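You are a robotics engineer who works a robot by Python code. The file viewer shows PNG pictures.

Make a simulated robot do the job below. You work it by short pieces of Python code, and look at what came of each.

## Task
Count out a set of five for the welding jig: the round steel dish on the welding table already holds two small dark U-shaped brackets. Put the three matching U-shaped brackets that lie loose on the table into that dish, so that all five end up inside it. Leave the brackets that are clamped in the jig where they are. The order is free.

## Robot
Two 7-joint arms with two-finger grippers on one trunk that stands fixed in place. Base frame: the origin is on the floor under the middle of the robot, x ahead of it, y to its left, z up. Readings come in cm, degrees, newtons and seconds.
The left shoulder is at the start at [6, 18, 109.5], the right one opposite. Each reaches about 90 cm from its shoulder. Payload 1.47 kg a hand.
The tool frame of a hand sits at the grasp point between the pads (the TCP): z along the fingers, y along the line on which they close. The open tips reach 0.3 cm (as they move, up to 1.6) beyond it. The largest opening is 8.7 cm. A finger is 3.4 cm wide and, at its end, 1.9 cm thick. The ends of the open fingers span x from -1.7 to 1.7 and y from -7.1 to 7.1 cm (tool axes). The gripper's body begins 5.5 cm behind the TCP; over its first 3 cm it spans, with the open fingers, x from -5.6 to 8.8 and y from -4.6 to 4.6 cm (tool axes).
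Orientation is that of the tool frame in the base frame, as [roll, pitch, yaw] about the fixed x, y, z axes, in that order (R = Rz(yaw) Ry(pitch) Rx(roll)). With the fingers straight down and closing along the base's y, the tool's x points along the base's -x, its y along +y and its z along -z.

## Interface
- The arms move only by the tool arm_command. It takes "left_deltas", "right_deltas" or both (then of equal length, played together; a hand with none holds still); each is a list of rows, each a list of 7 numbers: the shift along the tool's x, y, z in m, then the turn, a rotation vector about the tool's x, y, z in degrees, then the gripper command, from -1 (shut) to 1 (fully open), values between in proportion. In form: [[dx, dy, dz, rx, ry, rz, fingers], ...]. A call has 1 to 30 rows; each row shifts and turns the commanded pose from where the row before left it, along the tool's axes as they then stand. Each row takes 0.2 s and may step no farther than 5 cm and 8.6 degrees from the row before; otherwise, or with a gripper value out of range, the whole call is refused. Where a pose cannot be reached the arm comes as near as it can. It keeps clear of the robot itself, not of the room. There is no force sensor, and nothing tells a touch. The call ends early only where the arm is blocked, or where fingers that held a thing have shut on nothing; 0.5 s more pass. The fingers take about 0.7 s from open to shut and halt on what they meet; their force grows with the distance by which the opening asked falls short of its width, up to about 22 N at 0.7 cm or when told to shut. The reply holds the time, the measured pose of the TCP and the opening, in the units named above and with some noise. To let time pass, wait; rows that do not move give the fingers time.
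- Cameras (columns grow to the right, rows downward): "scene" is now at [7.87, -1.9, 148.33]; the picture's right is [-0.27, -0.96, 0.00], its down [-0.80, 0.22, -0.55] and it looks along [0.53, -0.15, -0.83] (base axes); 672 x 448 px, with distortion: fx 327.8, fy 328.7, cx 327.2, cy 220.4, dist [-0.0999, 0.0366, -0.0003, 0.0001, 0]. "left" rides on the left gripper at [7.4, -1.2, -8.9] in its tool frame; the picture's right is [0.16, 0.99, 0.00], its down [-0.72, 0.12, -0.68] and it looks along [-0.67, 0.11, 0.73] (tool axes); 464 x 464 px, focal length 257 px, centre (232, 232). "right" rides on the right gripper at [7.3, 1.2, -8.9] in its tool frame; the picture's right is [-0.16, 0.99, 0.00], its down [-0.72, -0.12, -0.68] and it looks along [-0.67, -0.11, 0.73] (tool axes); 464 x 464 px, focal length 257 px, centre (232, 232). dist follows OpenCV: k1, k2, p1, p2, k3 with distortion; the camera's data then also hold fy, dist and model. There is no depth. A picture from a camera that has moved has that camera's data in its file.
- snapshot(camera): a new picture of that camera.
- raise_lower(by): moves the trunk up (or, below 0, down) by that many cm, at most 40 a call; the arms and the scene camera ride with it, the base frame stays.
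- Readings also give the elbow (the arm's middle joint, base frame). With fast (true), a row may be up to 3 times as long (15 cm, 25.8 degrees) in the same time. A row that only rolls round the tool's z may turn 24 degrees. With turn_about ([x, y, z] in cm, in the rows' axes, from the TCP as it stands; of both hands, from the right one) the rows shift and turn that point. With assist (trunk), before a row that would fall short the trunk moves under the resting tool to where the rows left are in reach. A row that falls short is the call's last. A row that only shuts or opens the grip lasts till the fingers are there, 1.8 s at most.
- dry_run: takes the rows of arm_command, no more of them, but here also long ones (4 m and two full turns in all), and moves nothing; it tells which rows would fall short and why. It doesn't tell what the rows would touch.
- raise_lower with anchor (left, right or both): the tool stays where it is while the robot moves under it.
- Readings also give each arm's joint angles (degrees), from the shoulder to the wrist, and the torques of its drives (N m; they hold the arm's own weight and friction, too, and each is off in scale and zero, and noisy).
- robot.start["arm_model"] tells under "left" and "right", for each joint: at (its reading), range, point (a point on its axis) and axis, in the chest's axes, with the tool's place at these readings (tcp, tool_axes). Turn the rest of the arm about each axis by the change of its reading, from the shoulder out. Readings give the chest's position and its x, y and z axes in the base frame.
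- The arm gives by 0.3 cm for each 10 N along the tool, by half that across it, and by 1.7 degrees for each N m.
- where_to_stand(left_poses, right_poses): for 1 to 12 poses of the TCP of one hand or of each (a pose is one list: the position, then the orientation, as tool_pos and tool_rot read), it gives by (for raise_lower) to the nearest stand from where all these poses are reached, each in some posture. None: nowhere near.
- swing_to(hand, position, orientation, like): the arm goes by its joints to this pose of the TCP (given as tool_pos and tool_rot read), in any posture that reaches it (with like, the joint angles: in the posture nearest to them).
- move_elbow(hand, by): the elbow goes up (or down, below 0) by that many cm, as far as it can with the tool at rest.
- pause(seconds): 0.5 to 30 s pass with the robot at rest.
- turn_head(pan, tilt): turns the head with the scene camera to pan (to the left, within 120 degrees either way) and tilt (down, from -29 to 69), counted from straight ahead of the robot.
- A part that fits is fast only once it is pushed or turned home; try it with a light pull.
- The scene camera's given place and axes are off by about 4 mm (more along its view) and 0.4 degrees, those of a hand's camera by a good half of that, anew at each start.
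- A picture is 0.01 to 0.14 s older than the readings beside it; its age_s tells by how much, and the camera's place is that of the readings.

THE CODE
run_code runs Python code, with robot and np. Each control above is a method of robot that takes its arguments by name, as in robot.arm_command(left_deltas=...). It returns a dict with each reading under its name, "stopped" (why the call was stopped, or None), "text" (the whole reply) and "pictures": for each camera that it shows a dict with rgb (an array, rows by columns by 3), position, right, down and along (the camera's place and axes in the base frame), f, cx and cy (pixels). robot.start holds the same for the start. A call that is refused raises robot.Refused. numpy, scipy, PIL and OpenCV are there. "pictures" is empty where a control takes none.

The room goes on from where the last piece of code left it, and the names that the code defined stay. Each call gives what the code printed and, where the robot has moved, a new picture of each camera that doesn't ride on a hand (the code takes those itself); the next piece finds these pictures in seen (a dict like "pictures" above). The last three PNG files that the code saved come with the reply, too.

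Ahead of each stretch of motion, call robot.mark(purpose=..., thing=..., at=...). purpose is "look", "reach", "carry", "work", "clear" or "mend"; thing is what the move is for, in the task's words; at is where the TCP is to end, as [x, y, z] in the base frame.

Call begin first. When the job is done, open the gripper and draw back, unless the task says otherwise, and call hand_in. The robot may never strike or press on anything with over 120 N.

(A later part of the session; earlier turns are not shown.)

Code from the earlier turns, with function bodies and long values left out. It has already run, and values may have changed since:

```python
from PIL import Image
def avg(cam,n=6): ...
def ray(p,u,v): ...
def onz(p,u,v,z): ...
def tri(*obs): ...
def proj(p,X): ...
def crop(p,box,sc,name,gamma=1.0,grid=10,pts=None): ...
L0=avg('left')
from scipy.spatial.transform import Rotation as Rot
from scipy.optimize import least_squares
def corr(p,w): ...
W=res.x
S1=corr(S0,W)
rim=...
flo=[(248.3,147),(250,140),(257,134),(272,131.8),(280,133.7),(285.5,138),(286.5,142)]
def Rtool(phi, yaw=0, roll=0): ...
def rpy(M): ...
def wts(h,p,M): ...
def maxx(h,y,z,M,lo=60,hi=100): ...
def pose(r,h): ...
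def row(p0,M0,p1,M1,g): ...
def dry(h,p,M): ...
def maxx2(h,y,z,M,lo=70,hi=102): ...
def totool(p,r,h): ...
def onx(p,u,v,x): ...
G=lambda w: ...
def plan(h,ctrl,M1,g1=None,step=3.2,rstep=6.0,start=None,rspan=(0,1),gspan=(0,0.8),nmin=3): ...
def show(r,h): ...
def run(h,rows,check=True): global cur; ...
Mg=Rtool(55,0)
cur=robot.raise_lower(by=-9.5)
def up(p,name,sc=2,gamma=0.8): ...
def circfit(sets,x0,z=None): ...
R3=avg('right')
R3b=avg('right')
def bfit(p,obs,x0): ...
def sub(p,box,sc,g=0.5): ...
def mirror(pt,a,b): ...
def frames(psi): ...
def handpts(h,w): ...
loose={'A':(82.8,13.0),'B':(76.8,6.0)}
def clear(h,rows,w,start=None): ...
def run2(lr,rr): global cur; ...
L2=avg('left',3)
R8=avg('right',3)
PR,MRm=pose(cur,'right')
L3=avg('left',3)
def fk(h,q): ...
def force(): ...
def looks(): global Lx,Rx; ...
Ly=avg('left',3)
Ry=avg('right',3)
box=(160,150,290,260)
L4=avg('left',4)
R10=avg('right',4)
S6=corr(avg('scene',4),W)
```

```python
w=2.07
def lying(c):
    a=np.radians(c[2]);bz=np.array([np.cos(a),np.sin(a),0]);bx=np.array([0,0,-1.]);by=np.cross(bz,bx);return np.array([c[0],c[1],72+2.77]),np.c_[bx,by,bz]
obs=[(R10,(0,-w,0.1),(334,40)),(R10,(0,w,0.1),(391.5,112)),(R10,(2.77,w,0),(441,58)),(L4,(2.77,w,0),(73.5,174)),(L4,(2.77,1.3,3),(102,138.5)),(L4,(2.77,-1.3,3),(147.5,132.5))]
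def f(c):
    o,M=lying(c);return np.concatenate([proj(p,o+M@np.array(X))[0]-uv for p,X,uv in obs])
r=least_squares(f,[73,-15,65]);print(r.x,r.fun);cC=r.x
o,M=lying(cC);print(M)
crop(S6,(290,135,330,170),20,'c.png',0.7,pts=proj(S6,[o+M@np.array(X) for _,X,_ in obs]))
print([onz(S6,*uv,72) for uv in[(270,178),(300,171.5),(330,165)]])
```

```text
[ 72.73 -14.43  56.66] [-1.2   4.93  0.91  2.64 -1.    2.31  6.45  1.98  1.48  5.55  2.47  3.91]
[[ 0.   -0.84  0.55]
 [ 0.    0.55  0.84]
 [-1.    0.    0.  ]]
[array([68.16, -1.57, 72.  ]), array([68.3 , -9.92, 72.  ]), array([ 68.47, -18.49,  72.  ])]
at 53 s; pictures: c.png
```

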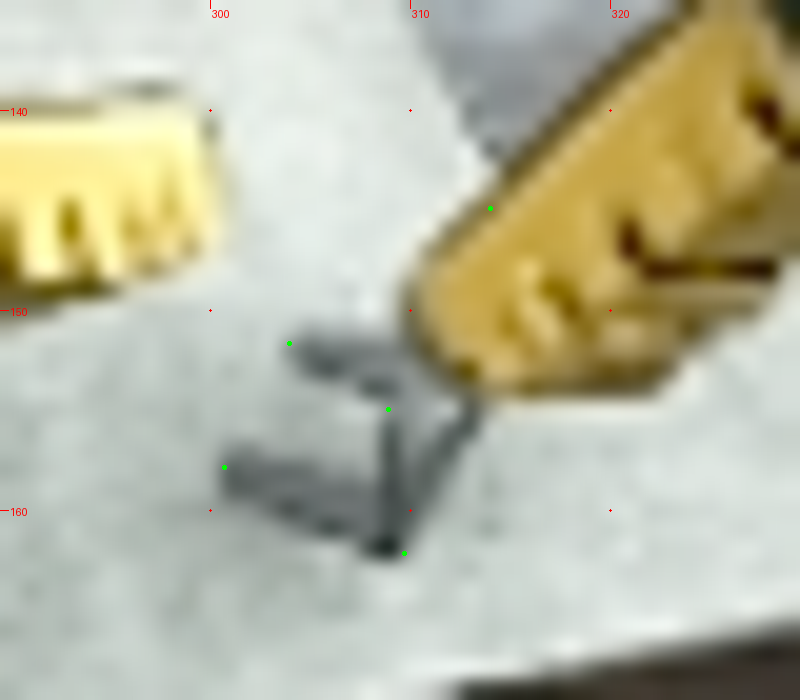

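```python
def traj(h,rows):
    p,M=pose(cur,h);out=[]
    for r in rows:
        p=p+M@np.array(r[:3])*100;M=M@Rot.from_rotvec(r[3:6],degrees=True).as_matrix();out.append((p,M))
    return out
from scipy.spatial.distance import cdist
def between(lr,rr,wl,wr):
    a,b=traj('left',lr),traj('right',rr);n=max(len(a),len(b));HL,HR=handpts('left',wl),handpts('right',wr)
    return np.array([cdist(a[min(i,len(a)-1)][0]+HL@a[min(i,len(a)-1)][1].T,b[min(i,len(b)-1)][0]+HR@b[min(i,len(b)-1)][1].T).min() for i in range(n)])
Mc=Rtool(62,-33.3);gC=np.array([72.78,-14.35,73.9])-0.55*Mc[:,2];preC=gC-6.5*Mc[:,2]
gB=np.array([78.08,5.98,74.15])-Mg@np.array([0.85,0,0.8]);preB=gB-8.5*Mg[:,2]
lr,pl=plan('left',[(75,-1,84),preB],Mg,G(6.0),step=3.6,rstep=7.5,rspan=(0,1))
rr,pr=plan('right',[(71,-16.5,85),preC-2*Mc[:,2],preC],Mc,G(3.6),step=3.2,rstep=7.5)
cR,cL,bt=clear('right',rr,4),clear('left',lr,6.2),between(lr,rr,6.2,6);print(len(lr),len(rr),cR,cL,bt)
assert cR.min()>1.2 and cL.min()>1.0 and bt.min()>2
robot.mark(purpose='mend',thing='fallen U-shaped bracket',at=gC.tolist())
run2(lr,rr)
L5=avg('left',4);R11=avg('right',4);up(L5,'l.png',gamma=0.6);up(R11,'r.png',gamma=0.6)
```

```text
18 22 [ 6.14 10.86 22.22 13.8 ] [1.99 4.12 8.62 2.58] [3.77 3.7  3.55 3.38 3.22 3.09 3.04 3.14 3.43 3.91 4.54 5.2  5.74 6.12
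 6.53 6.93 6.18 5.63 5.13 4.92 4.79 4.81]
None t 58.7 [73.43, 5.95, 82.44] [-180.0, 35.2, -179.9] open 6.23 q [15.3, 65.8, 43.3, 82.4, -103.4, 49.8, 70.4] tau [-7.46, -20.54, 9.69, -4.06, -0.5, -0.25, -0.12] elbow [39.94, 28.54, 109.32] chest [3.07, -0.05, 100.2]
None t 58.7 [69.9, -12.62, 80.09] [-179.5, 28.1, 147.0] open 3.86 q [-46.7, 84.6, -73.4, 83.0, 59.2, 35.9, 8.4] tau [-6.6, -19.09, -7.67, -1.62, 0.06, -0.48, -0.09] elbow [33.47, 3.7, 110.47] chest [3.07, -0.05, 100.2]
at 59 s; pictures: scene, l.png, r.png
```

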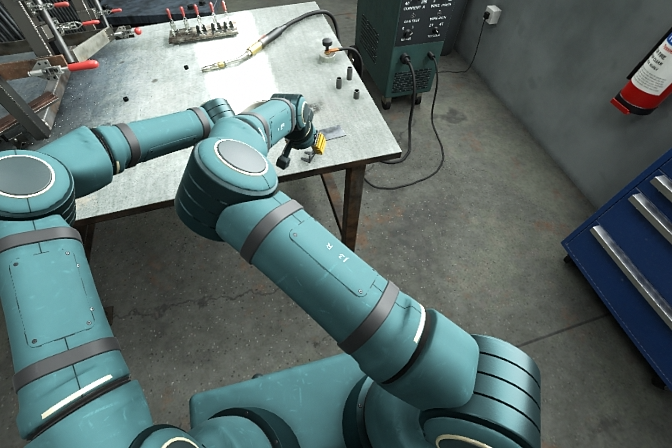

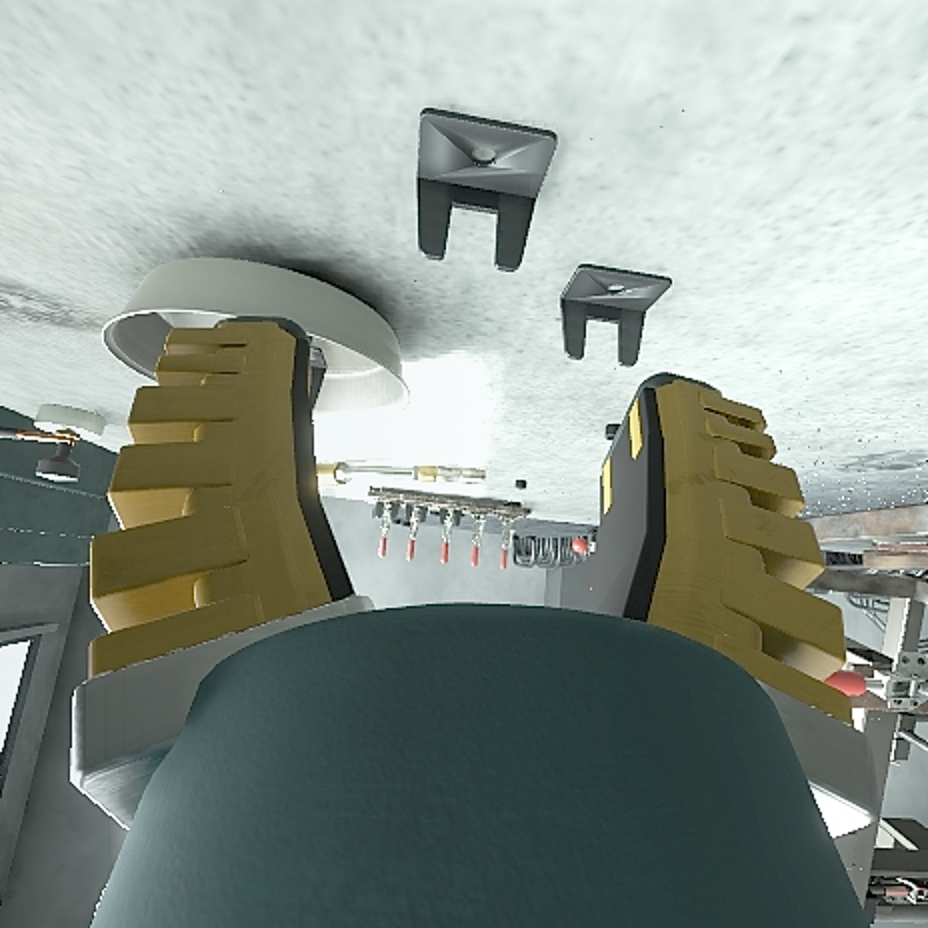

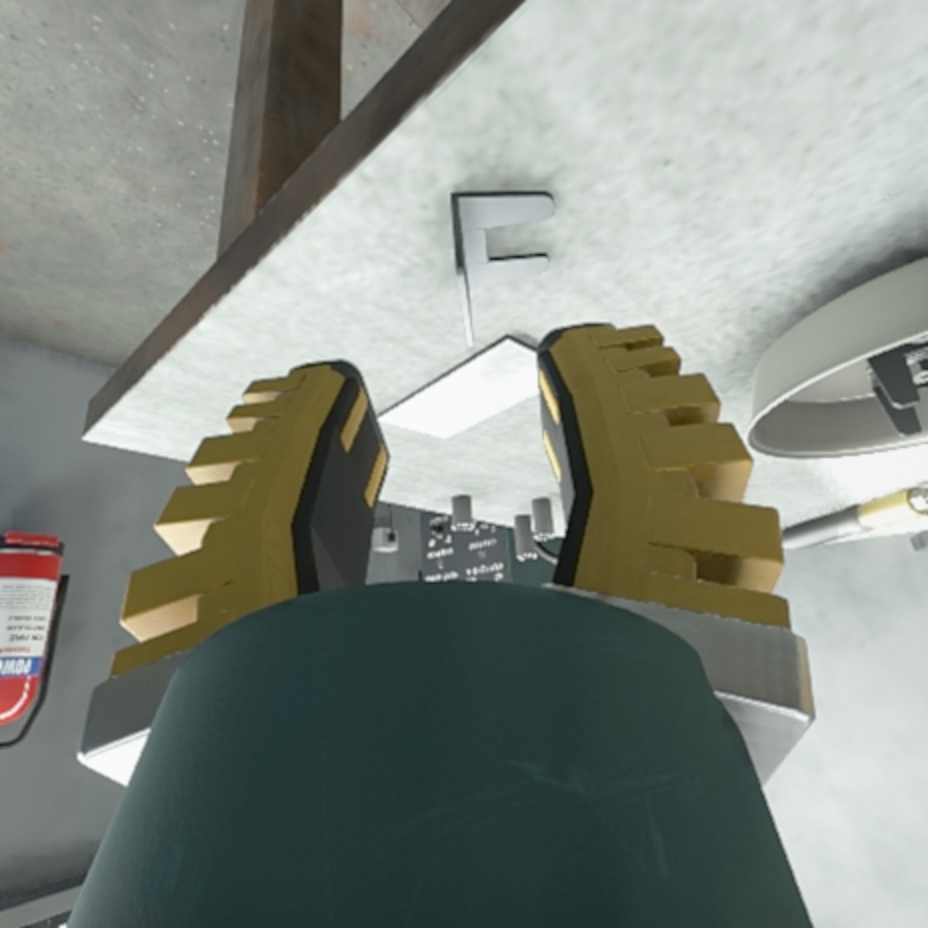

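```python
obs=[(R11,(2.77,w,0),(225,95.7)),(R11,(2.65,1.3,3),(277,102.5)),(R11,(2.65,-1.3,3),(274.5,132)),(R11,(0,-w+.1,.1),(235.7,172.7)),(R11,(0,w-.1,.1),(230.3,134))]
r=least_squares(f,cC);print(r.x,r.fun);c2=r.x
assert np.linalg.norm(c2[:2]-cC[:2])<0.6 and abs(c2[2]-cC[2])<6
o,M=lying(c2);ctr=o+M@[0,0,0.1]
Mc=Rtool(62,(c2[2]+cC[2])/2-90);gC=np.array([ctr[0],ctr[1],73.9])-0.55*Mc[:,2];print(gC)
robot.mark(purpose='mend',thing='fallen U-shaped bracket',at=gC.tolist())
rows,ps=plan('right',[gC],Mc,step=2.2)
run('right',rows+[[0,0,0,0,0,0,-1]])
R12=avg('right',3);up(R12,'r.png',gamma=0.6)
```

```text
[ 72.32 -14.39  53.48] [ 0.79 -0.23 -0.55 -1.05 -1.09 -0.76  0.02  0.82  0.6   1.15]
[ 72.17 -14.16  74.39]
None t 60.7 [72.04, -14.08, 74.65] [179.4, 28.1, 144.9] open 0.0 q [-40.1, 90.2, -72.0, 75.7, 62.1, 34.2, 10.6] tau [-7.05, -20.46, -6.96, -0.82, 0.1, -0.41, -0.13] elbow [36.24, 1.57, 105.84] chest [3.04, -0.06, 100.19]
at 61 s; pictures: scene, r.png
```

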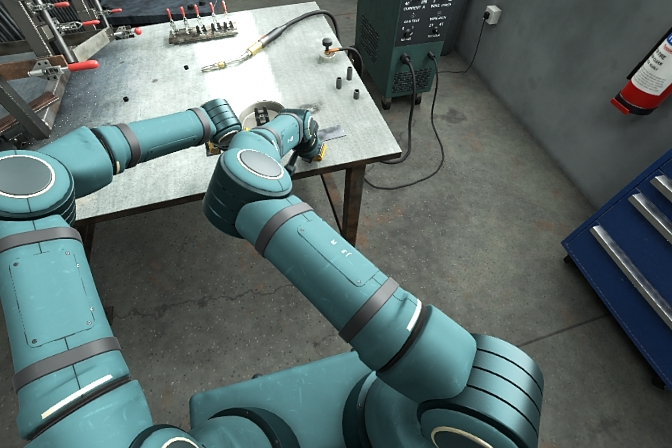

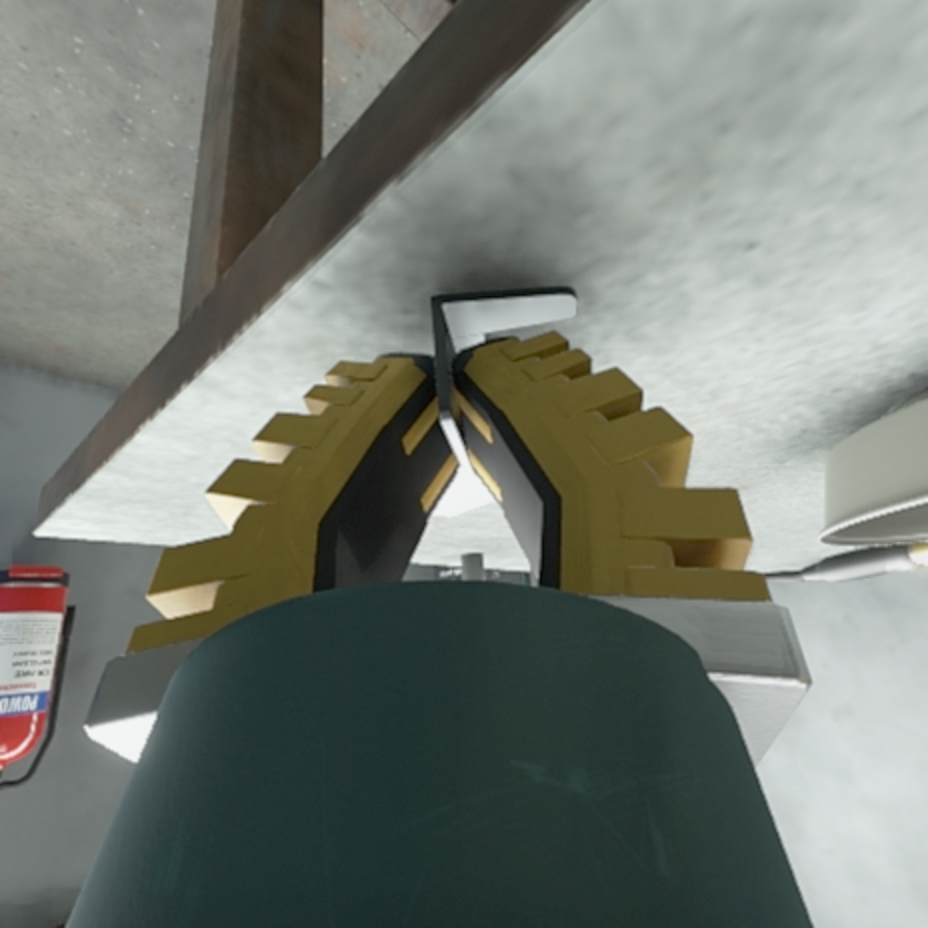

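```python
pC=np.array([88.1,-8.55,78.0]);Mp=Rtool(42,1)
robot.mark(purpose='carry',thing='loose U-shaped bracket (right one) into the steel dish',at=pC.tolist())
rows,ps=plan('right',[(72,-14,82),(83,-10,83.5),(87.8,-8.6,80.2)],Mp,step=3.4,rstep=7,rspan=(0.08,0.95))
c=clear('right',rows,0.3);bt=between([[0]*7],rows,6.2,0.3);print(c,bt);assert c[1]>1 and bt.min()>2
run('right',rows)
R13=avg('right',3);up(R13,'r.png',gamma=0.6)
```

```text
[ 1.98  2.   15.99 10.96] [5.9  5.92 5.73 5.83 6.   6.11 6.32 6.68 6.61]
None t 63.0 [87.85, -8.6, 79.84] [179.7, 47.9, -179.5] open 0.0 q [-21.2, 90.1, -62.5, 37.6, 61.1, 23.1, -18.0] tau [-9.31, -25.08, -3.35, -3.48, 0.39, -1.01, -0.17] elbow [40.81, -7.81, 101.96] chest [2.99, -0.05, 100.23]
at 63 s; pictures: scene, r.png
```

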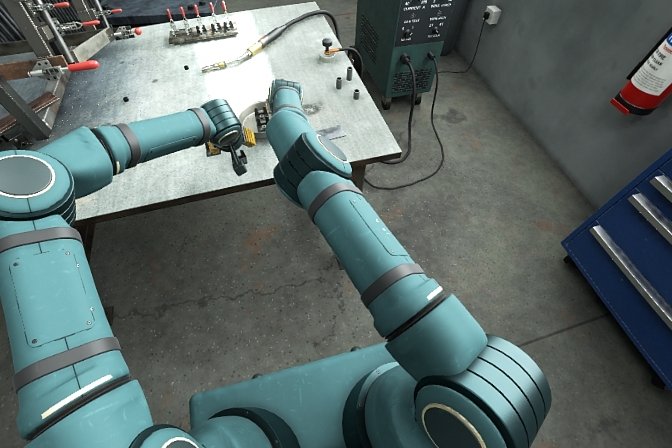

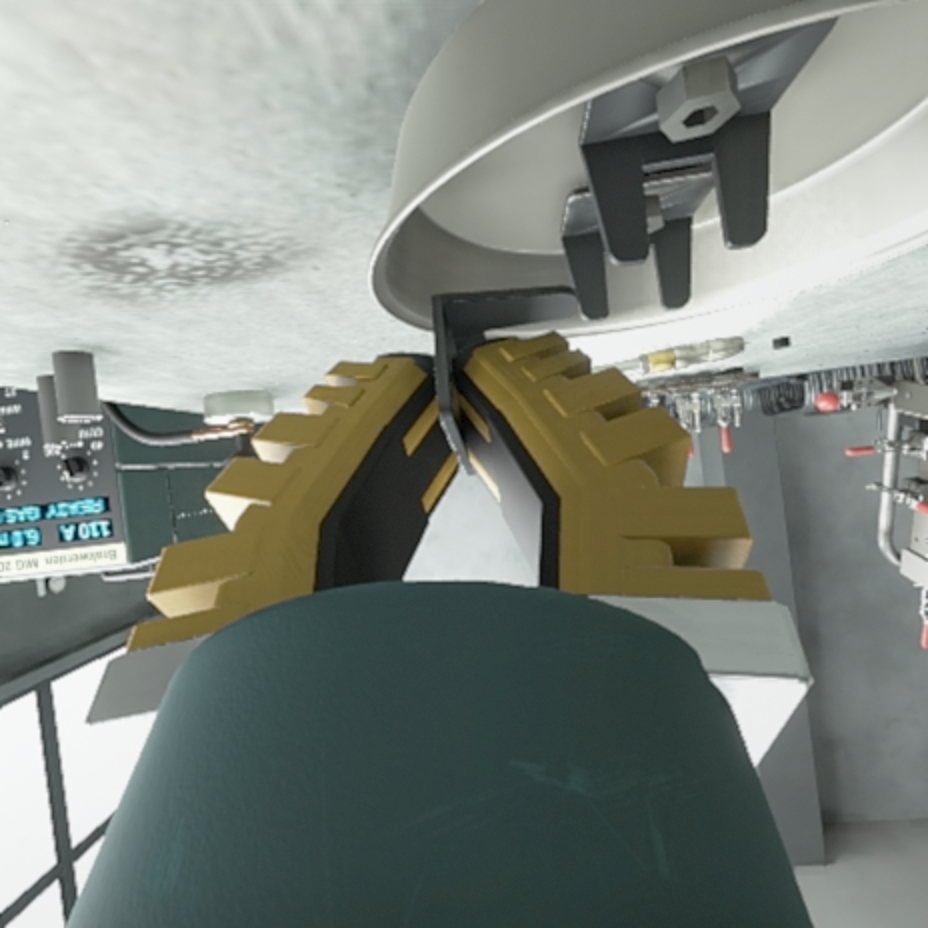

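```python
pC=np.array([88.15,-8.5,78.0])
robot.mark(purpose='carry',thing='loose U-shaped bracket (right one) into the steel dish',at=pC.tolist())
rows,ps=plan('right',[pC],pose(cur,'right')[1],step=1.2)
run('right',rows)
robot.mark(purpose='clear',thing='bracket in the steel dish',at=pC.tolist())
run('right',[[0,0,0,0,0,0,G(2.2)]],check=False)
R14=avg('right',3);up(R14,'r.png',gamma=0.6)
crop(L5,(195,45,345,190),8,'a.png',0.6)
```

```text
None t 64.0 [88.15, -8.64, 78.01] [179.7, 47.9, -179.6] open 0.0 q [-19.1, 92.7, -63.7, 33.5, 60.2, 23.3, -15.0] tau [-8.5, -24.42, -3.62, -3.89, 0.16, -0.91, -0.09] elbow [41.58, -8.55, 100.06] chest [3.0, -0.05, 100.23]
None t 64.5 [88.15, -8.61, 78.04] [-179.7, 47.7, -179.0] open 2.4 q [-19.2, 93.0, -64.5, 33.0, 59.7, 23.7, -14.1] tau [-8.98, -24.93, -3.12, -3.08, 0.28, -0.99, -0.18] elbow [41.58, -8.65, 99.91] chest [3.0, -0.05, 100.23]
at 65 s; pictures: scene, r.png, a.png
```

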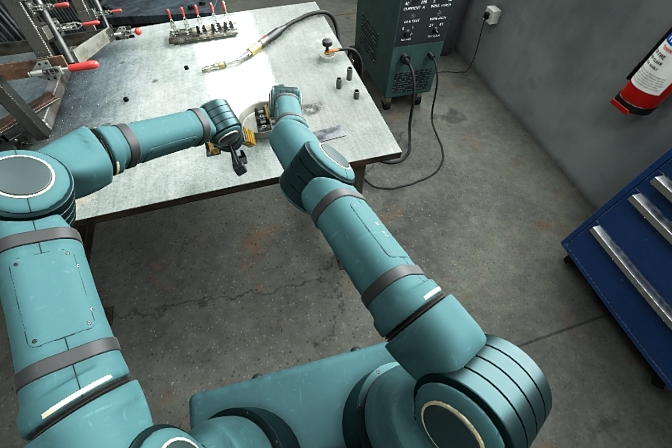

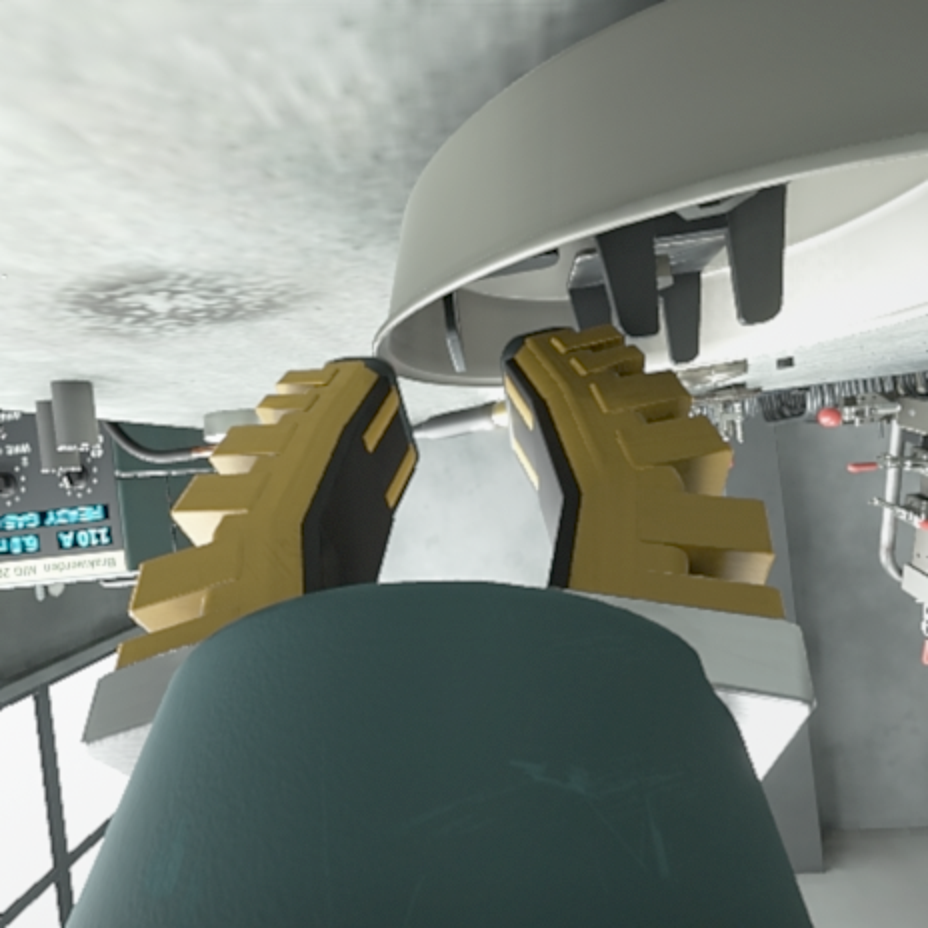

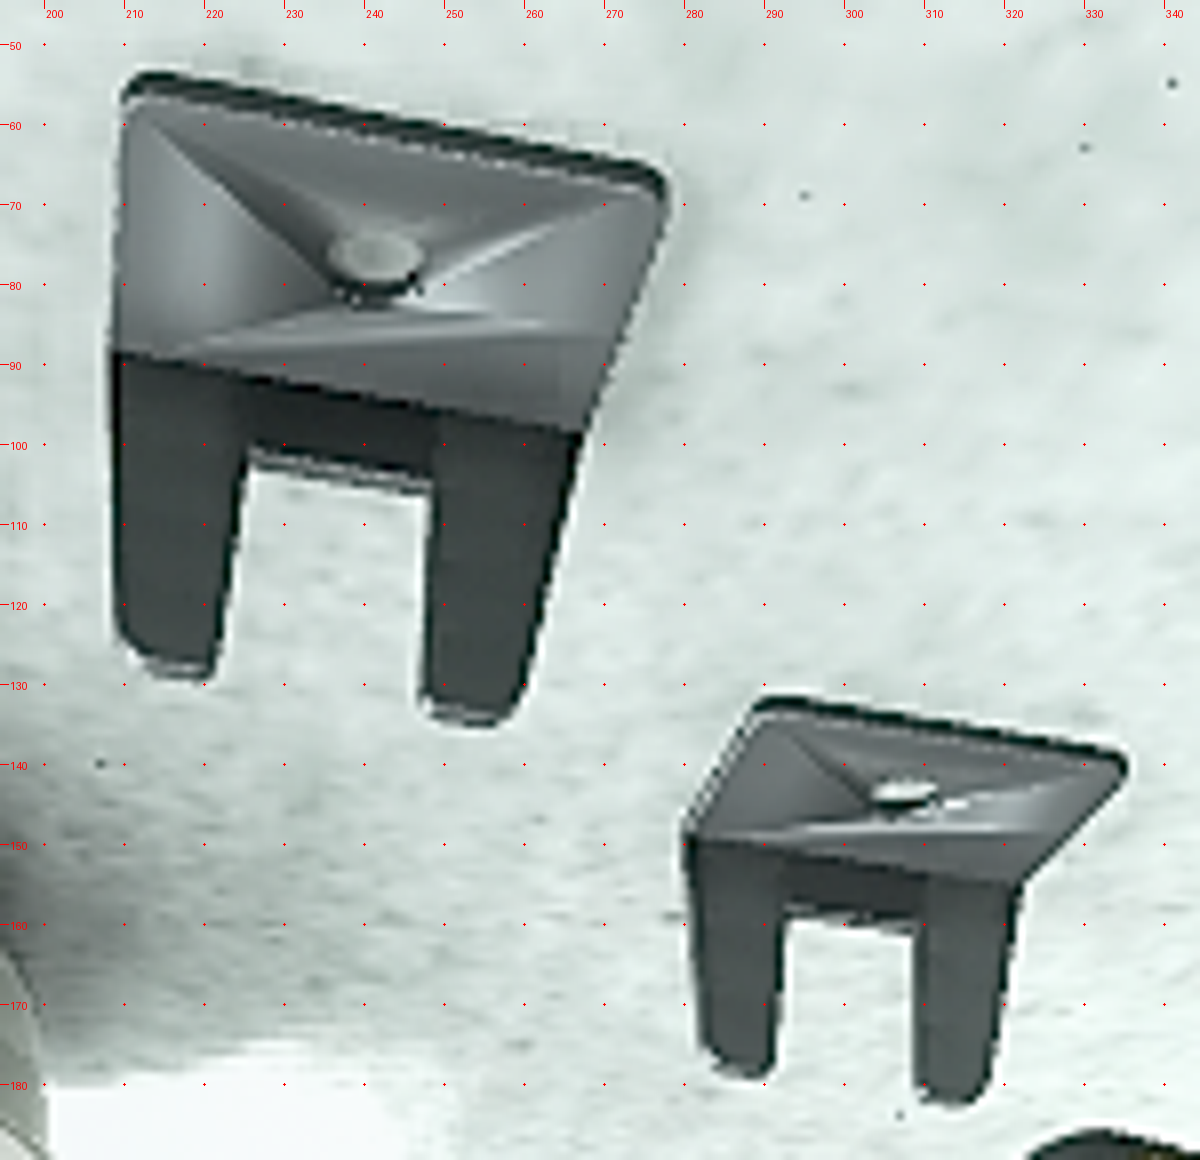

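```python
for n,a,b in[('B jr',(208.5,88.3),(100,179.7)),('B jl',(267.5,98.7),(126.5,183)),('B pl',(254,134.3),(116,192.5)),('A jr',(280,148.7),(147.5,214.3)),('A jl',(322.3,155),(171,216.7)),('A pr',(287,179),(148,225.3)),('A pl',(313.5,182.3),(163.5,227))]:
    X,e=tri((L5,*a),(L0,*b));print(n,X,np.array(e))
Lt2=totool(avg('left',1),cur,'left')
print('ridge fronts',onx(Lt2,194.3,185.8,0.85),onx(Lt2,281.5,194.5,0.85),'rear',onx(Lt2,184,213,0.85),onx(Lt2,291.5,228,0.85))
park=np.array([62,-29,91.])
robot.mark(purpose='clear',thing='steel dish',at=park.tolist())
rows,ps=plan('right',[(83,-9,86),(72,-20,90),park],Rtool(62,0),1.0,step=4.4,rstep=7,rspan=(0.1,1),gspan=(0.25,1))
c=clear('right',rows,2.4);bt=between([[0]*7],rows,6.2,4);print(c,bt);assert bt.min()>2
run('right',rows)
S7=corr(avg('scene',4),W);crop(S7,(225,85,305,145),14,'c.png',0.7)
```

```text
B jr [78.02  3.92 72.08] [0.11 0.11]
B jl [77.86  8.11 72.24] [0.12 0.12]
B pl [77.9   7.37 75.11] [0.09 0.09]
A jr [84.09 11.01 72.11] [0.12 0.12]
A jl [83.92 15.18 72.19] [0.12 0.12]
A pr [83.94 11.81 75.15] [0.1 0.1]
A pl [83.97 14.39 75.09] [0.1 0.1]
ridge fronts [ 0.85 -1.8   1.11] [0.85 2.27 1.35] rear [ 0.85 -1.99 -0.87] [ 0.85  2.35 -0.99]
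[ 5.4   1.32 15.94 11.  ] [ 6.23  6.86  8.16  9.33 11.47 14.6  17.54 20.16 22.46 24.36 25.67]
None t 67.2 [62.04, -28.97, 90.81] [179.6, 28.1, 179.9] open 8.65 q [-32.6, 41.5, -59.2, 104.2, 55.2, 26.5, -58.9] tau [-5.77, -12.62, -2.37, -4.35, 0.3, -0.22, -0.09] elbow [29.37, -16.6, 128.39] chest [2.91, -0.09, 99.94]
at 67 s; pictures: scene, c.png
```

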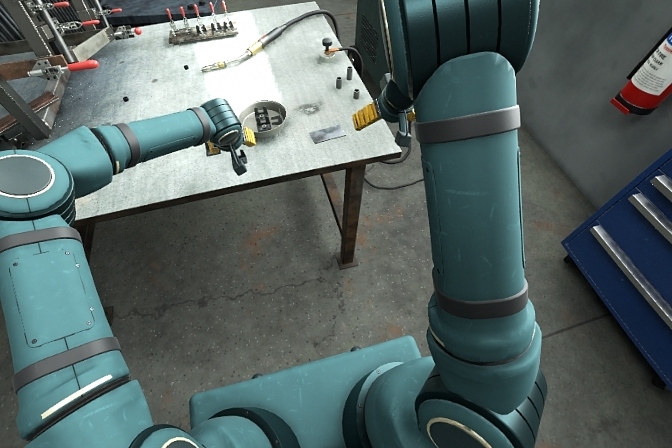

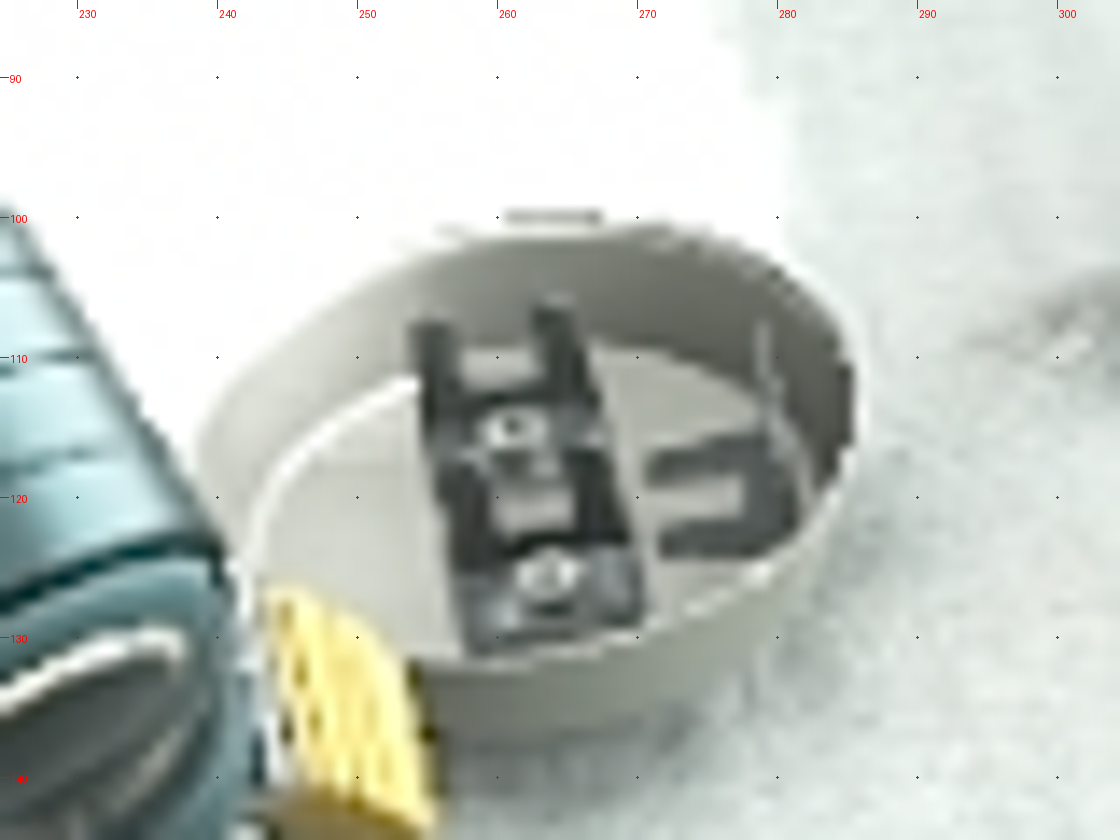

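```python
gB=np.array([78.17,5.92,74.1])-Mg@np.array([0.85,0,0.9]);print(gB)
robot.mark(purpose='reach',thing='loose U-shaped bracket (middle one)',at=gB.tolist())
rows,ps=plan('left',[gB],Mg,step=2.4)
run('left',rows+[[0,0,0,0,0,0,G(2.7)]])
L6=avg('left',3);crop(L6,(110,90,370,310),4,'a.png',0.5,grid=0)
```

```text
[78.35  5.92 75.32]
None t 69.3 [78.54, 5.77, 75.31] [-180.0, 34.9, 180.0] open 3.38 q [11.9, 77.7, 40.0, 64.1, -101.9, 44.7, 61.8] tau [-7.82, -21.72, 8.3, -3.71, -0.39, -0.28, -0.08] elbow [41.71, 24.43, 102.74] chest [2.9, -0.09, 99.94]
at 69 s; pictures: scene, a.png
```

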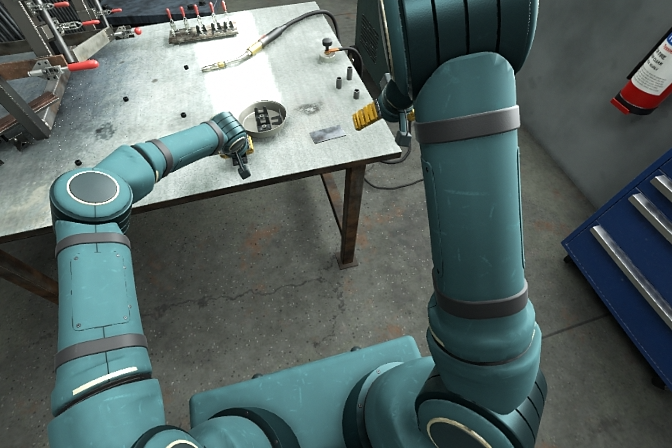

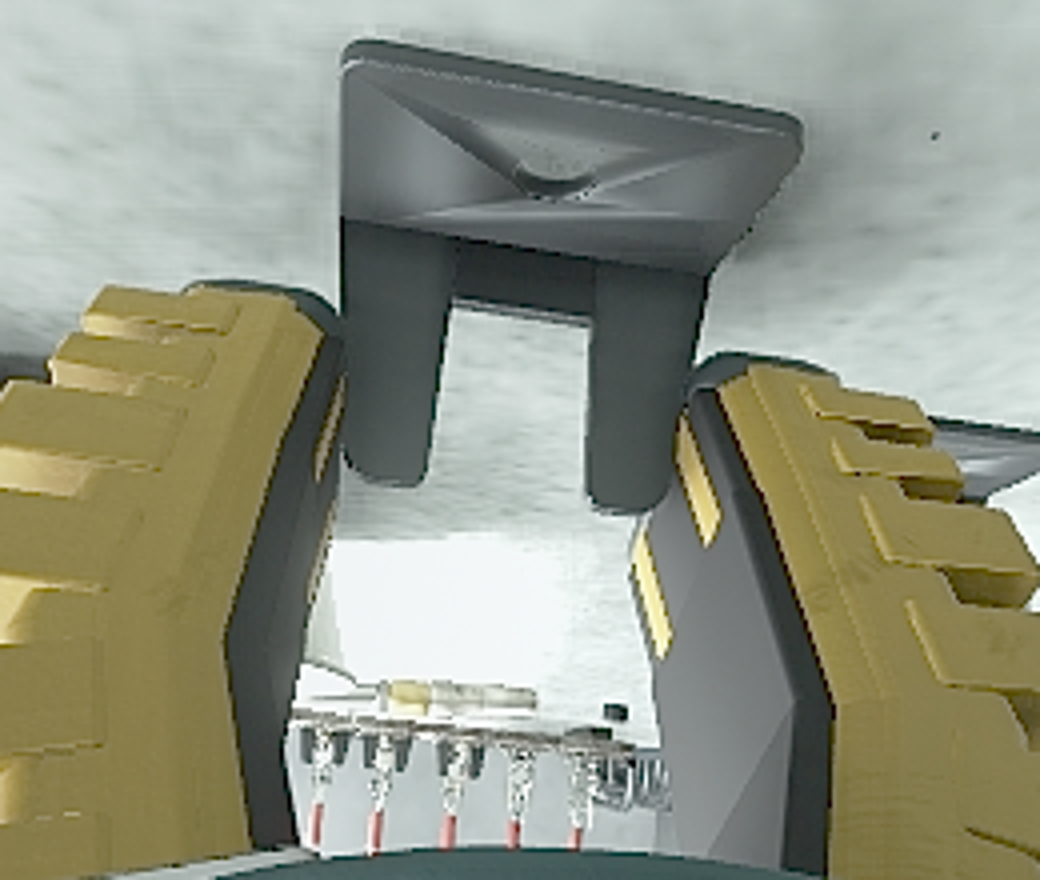

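```python
loose.pop('B')
pB=np.array([89.5,1.0,78.35]);Mp=Rtool(30,-5)
robot.mark(purpose='carry',thing='loose U-shaped bracket (middle one) into the steel dish',at=pB.tolist())
rows,ps=plan('left',[(78.3,5.8,83),(84,3,84),(89.4,1.05,81.0)],Mp,step=3.0,rspan=(0.12,0.95))
c=clear('left',rows,3.5);print(c,ps);assert c.min()>1
run('left',rows)
L7=avg('left',3);up(L7,'l.png',gamma=0.6);crop(L7,(170,80,330,240),6,'a.png',0.5)
```

```text
[2.52 2.83 2.26] [[78.56  5.75 76.59]
 [78.87  5.58 78.54]
 [79.9   5.06 80.69]
 [81.9   4.13 82.18]
 [84.33  3.06 82.56]
 [86.57  2.13 82.19]
 [88.32  1.45 81.55]
 [89.4   1.05 81.  ]]
None t 71.4 [89.23, 1.03, 80.7] [-179.9, 60.1, 175.1] open 3.25 q [0.9, 88.9, 38.1, 34.8, -117.7, 25.7, 65.0] tau [-8.64, -25.13, 5.84, -5.06, -0.37, -0.54, -0.2] elbow [42.33, 15.72, 98.45] chest [2.91, -0.08, 99.92]
at 71 s; pictures: scene, l.png, a.png
```

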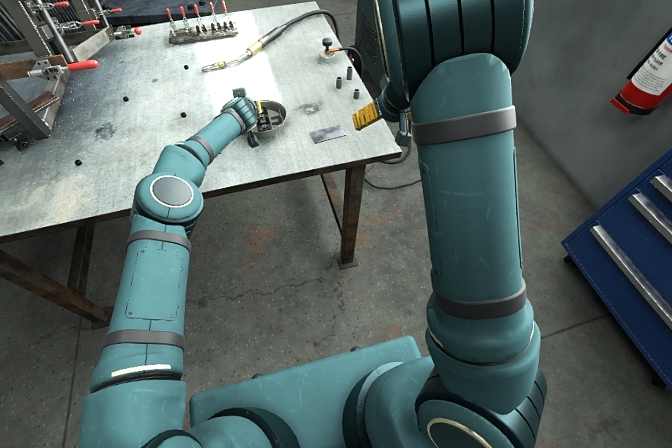

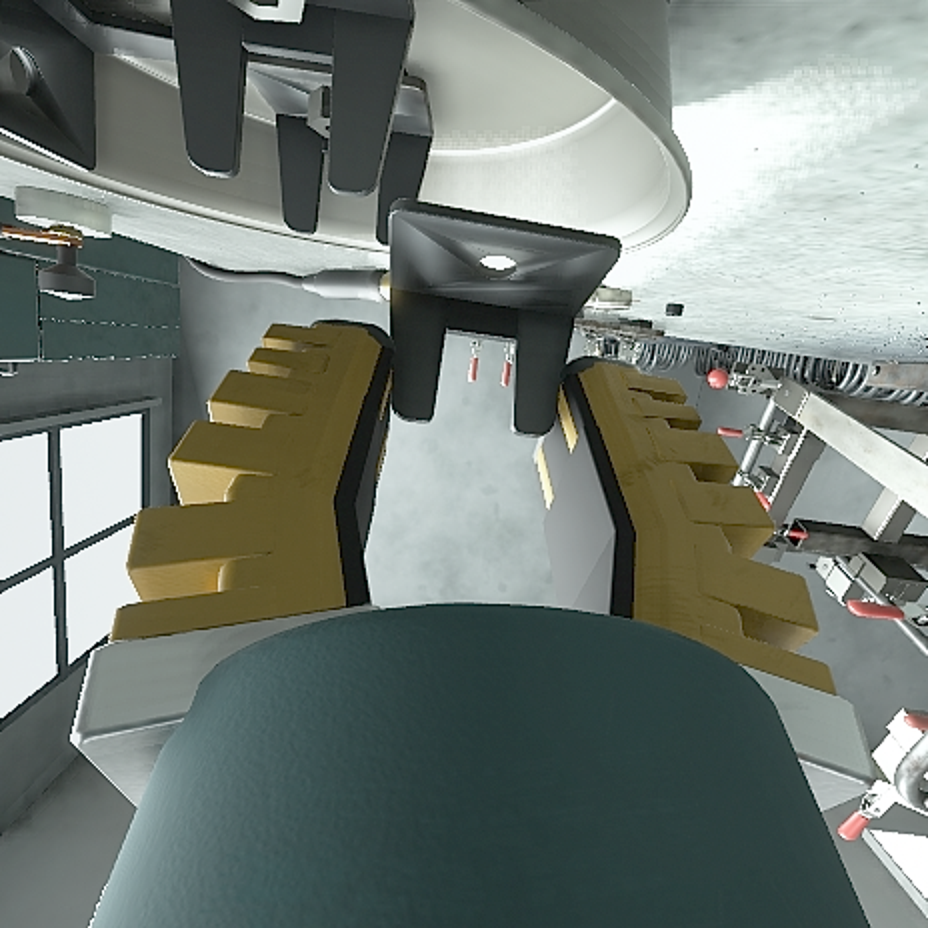

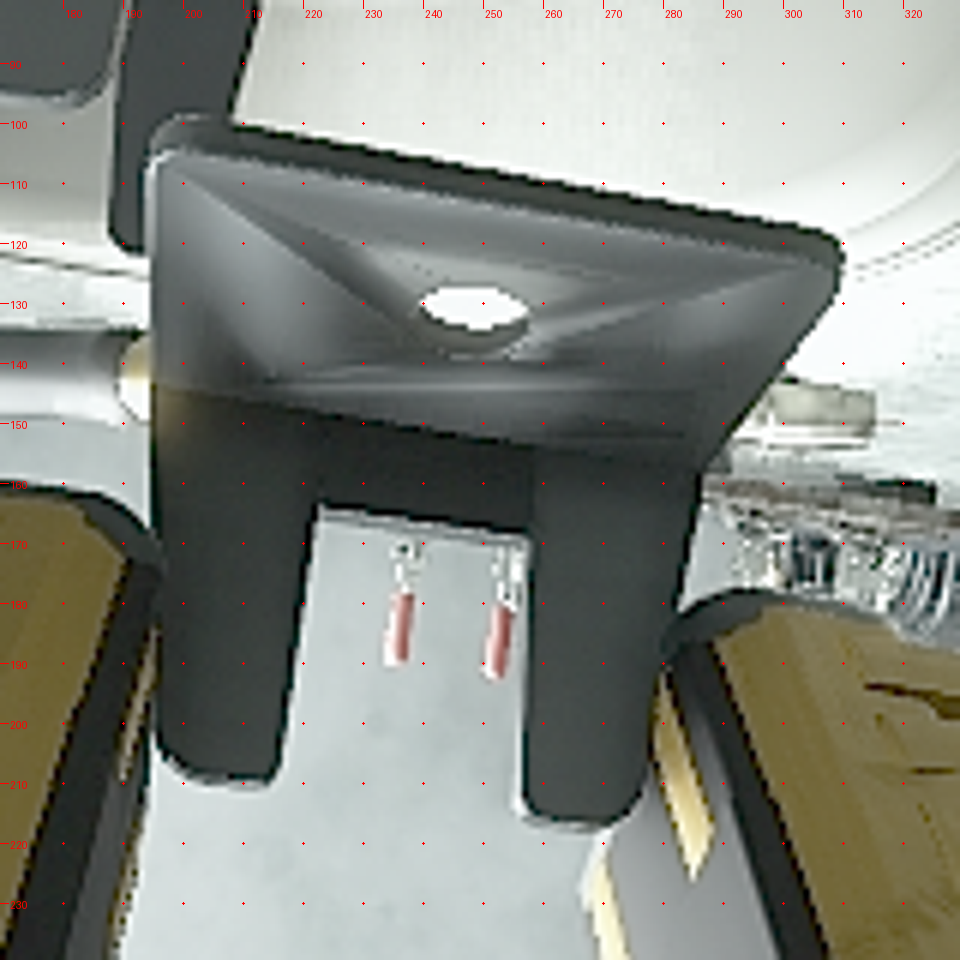

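```python
w=2.1
NE=((0,-w,0),(0,w,0));RE=((0,-w,.2),(2.57,-w,.2));LE=((0,w,.2),(2.57,w,.2));JU=((2.57,-w,.2),(2.57,w,.2))
ob=[(*NE,(208,99.5)),(*NE,(303,117.5)),(*RE,(194,112)),(*RE,(194.5,140)),(*LE,(308.5,129)),(*LE,(287.5,157)),(*JU,(210,145.5)),(*JU,(275,156)),((1.13,0,.2),(248.5,133)),((2.6,-1.28,3),(206.5,209.5)),((2.6,1.28,3),(266,216.5))]
o,Mb,e=bfit(L7,ob,[88,1,76.5,0,-.4,0]);print(o,np.array(rpy(Mb)),e)
print([o+Mb@np.array(x) for x in[(0,-w,0),(0,w,0),(2.77,-w,0),(2.77,w,0)]])
print('far bracket junction',onz(L7,216.5,68,73.25),onz(L7,138,57,73.25),'near prong tips',onz(L7,176,96,76.15),onz(L7,107,88,76.15))
print(tri((L7,176,96),(R3b,355,92)),tri((L7,107,88),(R3b,288,101)))
print(circfit([(S1,flo),(L7,[(218,77),(250,75),(280,67),(300,57),(306,51)])],[91,-3,6.5,73]))
print(circfit([(S1,rim),(L7,[(346,93),(339,68),(310,41),(280,21),(338,115),(313,125),(180,124),(120,114),(60,98),(10,80)])],[90,-3,7.5,76]))
```

```text
[87.48  1.36 76.61] [ -0.11 -24.6   -6.57] 0.5141473303188535
[array([87.23, -0.72, 76.61]), array([87.72,  3.45, 76.6 ]), array([89.74, -1.01, 77.76]), array([90.22,  3.16, 77.76])]
far bracket junction [93.97 -0.86 73.25] [94.09 -5.32 73.25] near prong tips [89.23 -1.84 76.15] [89.58 -4.8  76.15]
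(array([89.28, -1.85, 76.16]), [0.025833359104745046, 0.025833359104717325]) (array([89.1 , -4.57, 76.23]), [0.031031049572618017, 0.031031049572637328])
(array([90.72, -2.96,  6.61, 72.68]), np.float64(0.4266992008154176))
(array([89.69, -2.88,  7.59, 76.02]), np.float64(0.8472320040696062))
at 71 s; pictures: none, as the robot has not moved
```

```python
pB=np.array([89.62,0.98,78.35]);Mp=Rtool(30,-2.5)
robot.mark(purpose='carry',thing='loose U-shaped bracket (middle one) into the steel dish',at=pB.tolist())
rows,ps=plan('left',[pB],Mp,step=1.2);print(clear('left',rows,4.5))
run('left',rows)
L8=avg('left',2);up(L8,'a.png',gamma=0.6)
robot.mark(purpose='clear',thing='bracket in the steel dish',at=pB.tolist())
run('left',[[0,0,0,0,0,0,G(5.2)]],check=False)
L9=avg('left',3);up(L9,'l.png',gamma=0.6)
```

```text
[2.59 0.21 6.5 ]
None t 72.3 [89.6, 1.21, 78.48] [-179.8, 60.0, 177.4] open 3.25 q [-1.4, 94.0, 38.1, 26.1, -115.3, 24.9, 62.4] tau [-8.14, -24.44, 4.24, -5.54, -0.52, -0.22, -0.08] elbow [41.78, 13.28, 96.09] chest [2.91, -0.1, 99.92]
None t 73.1 [89.61, 1.23, 78.48] [179.9, 59.6, 177.2] open 5.38 q [-1.6, 94.3, 38.7, 25.2, -113.7, 25.2, 60.2] tau [-8.53, -24.89, 4.56, -4.8, -0.41, -0.5, -0.11] elbow [41.99, 12.69, 95.98] chest [2.91, -0.09, 99.92]
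at 73 s; pictures: scene, a.png, l.png
```

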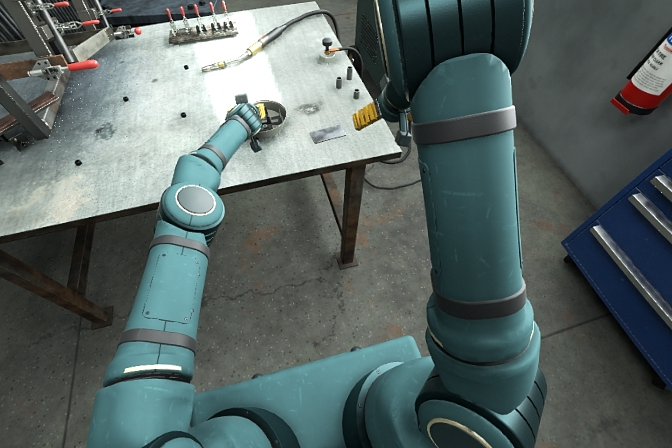

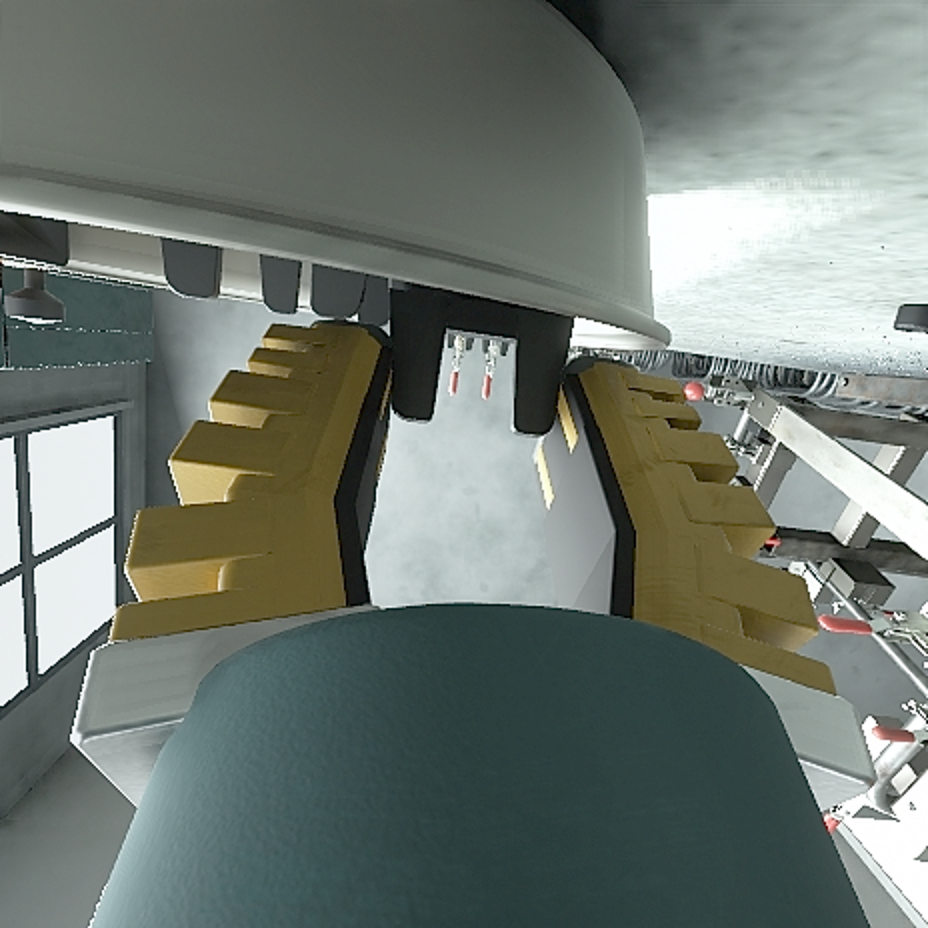

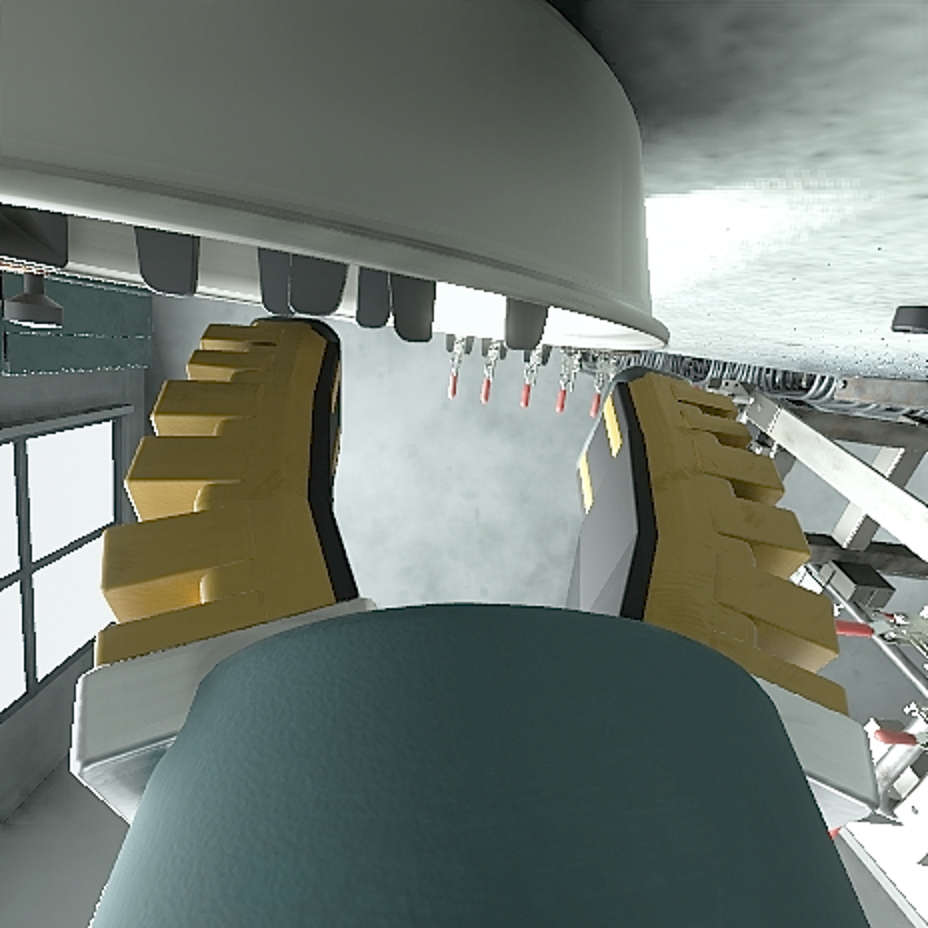

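```python
gA=np.array([84.2,13.0,74.1])-Mg@np.array([0.85,0,0.9]);preA=gA-6.5*Mg[:,2]
robot.mark(purpose='reach',thing='loose U-shaped bracket (left one)',at=gA.tolist())
rows,ps=plan('left',[(88,1.3,84),(80,11,85),preA],Mg,G(6.0),step=3.8,rstep=6,rspan=(0.1,1),gspan=(0.3,1))
c=clear('left',rows,6.2);print(c);assert c.min()>1
run('left',rows)
L10=avg('left',4);up(L10,'l.png',gamma=0.6);crop(L10,(190,50,310,170),8,'a.png',0.6)
S8=corr(avg('scene',6),W);crop(S8,(225,85,305,145),14,'c.png',0.7)
```

```text
[4.28 1.79 3.94]
None t 75.0 [80.69, 12.87, 80.76] [180.0, 35.4, -179.8] open 6.17 q [16.2, 72.2, 42.3, 61.8, -93.2, 44.6, 49.1] tau [-8.47, -22.81, 8.26, -4.26, -0.46, -0.37, -0.09] elbow [41.07, 27.69, 105.53] chest [3.01, -0.02, 100.08]
at 75 s; pictures: scene, l.png, a.png, c.png
```

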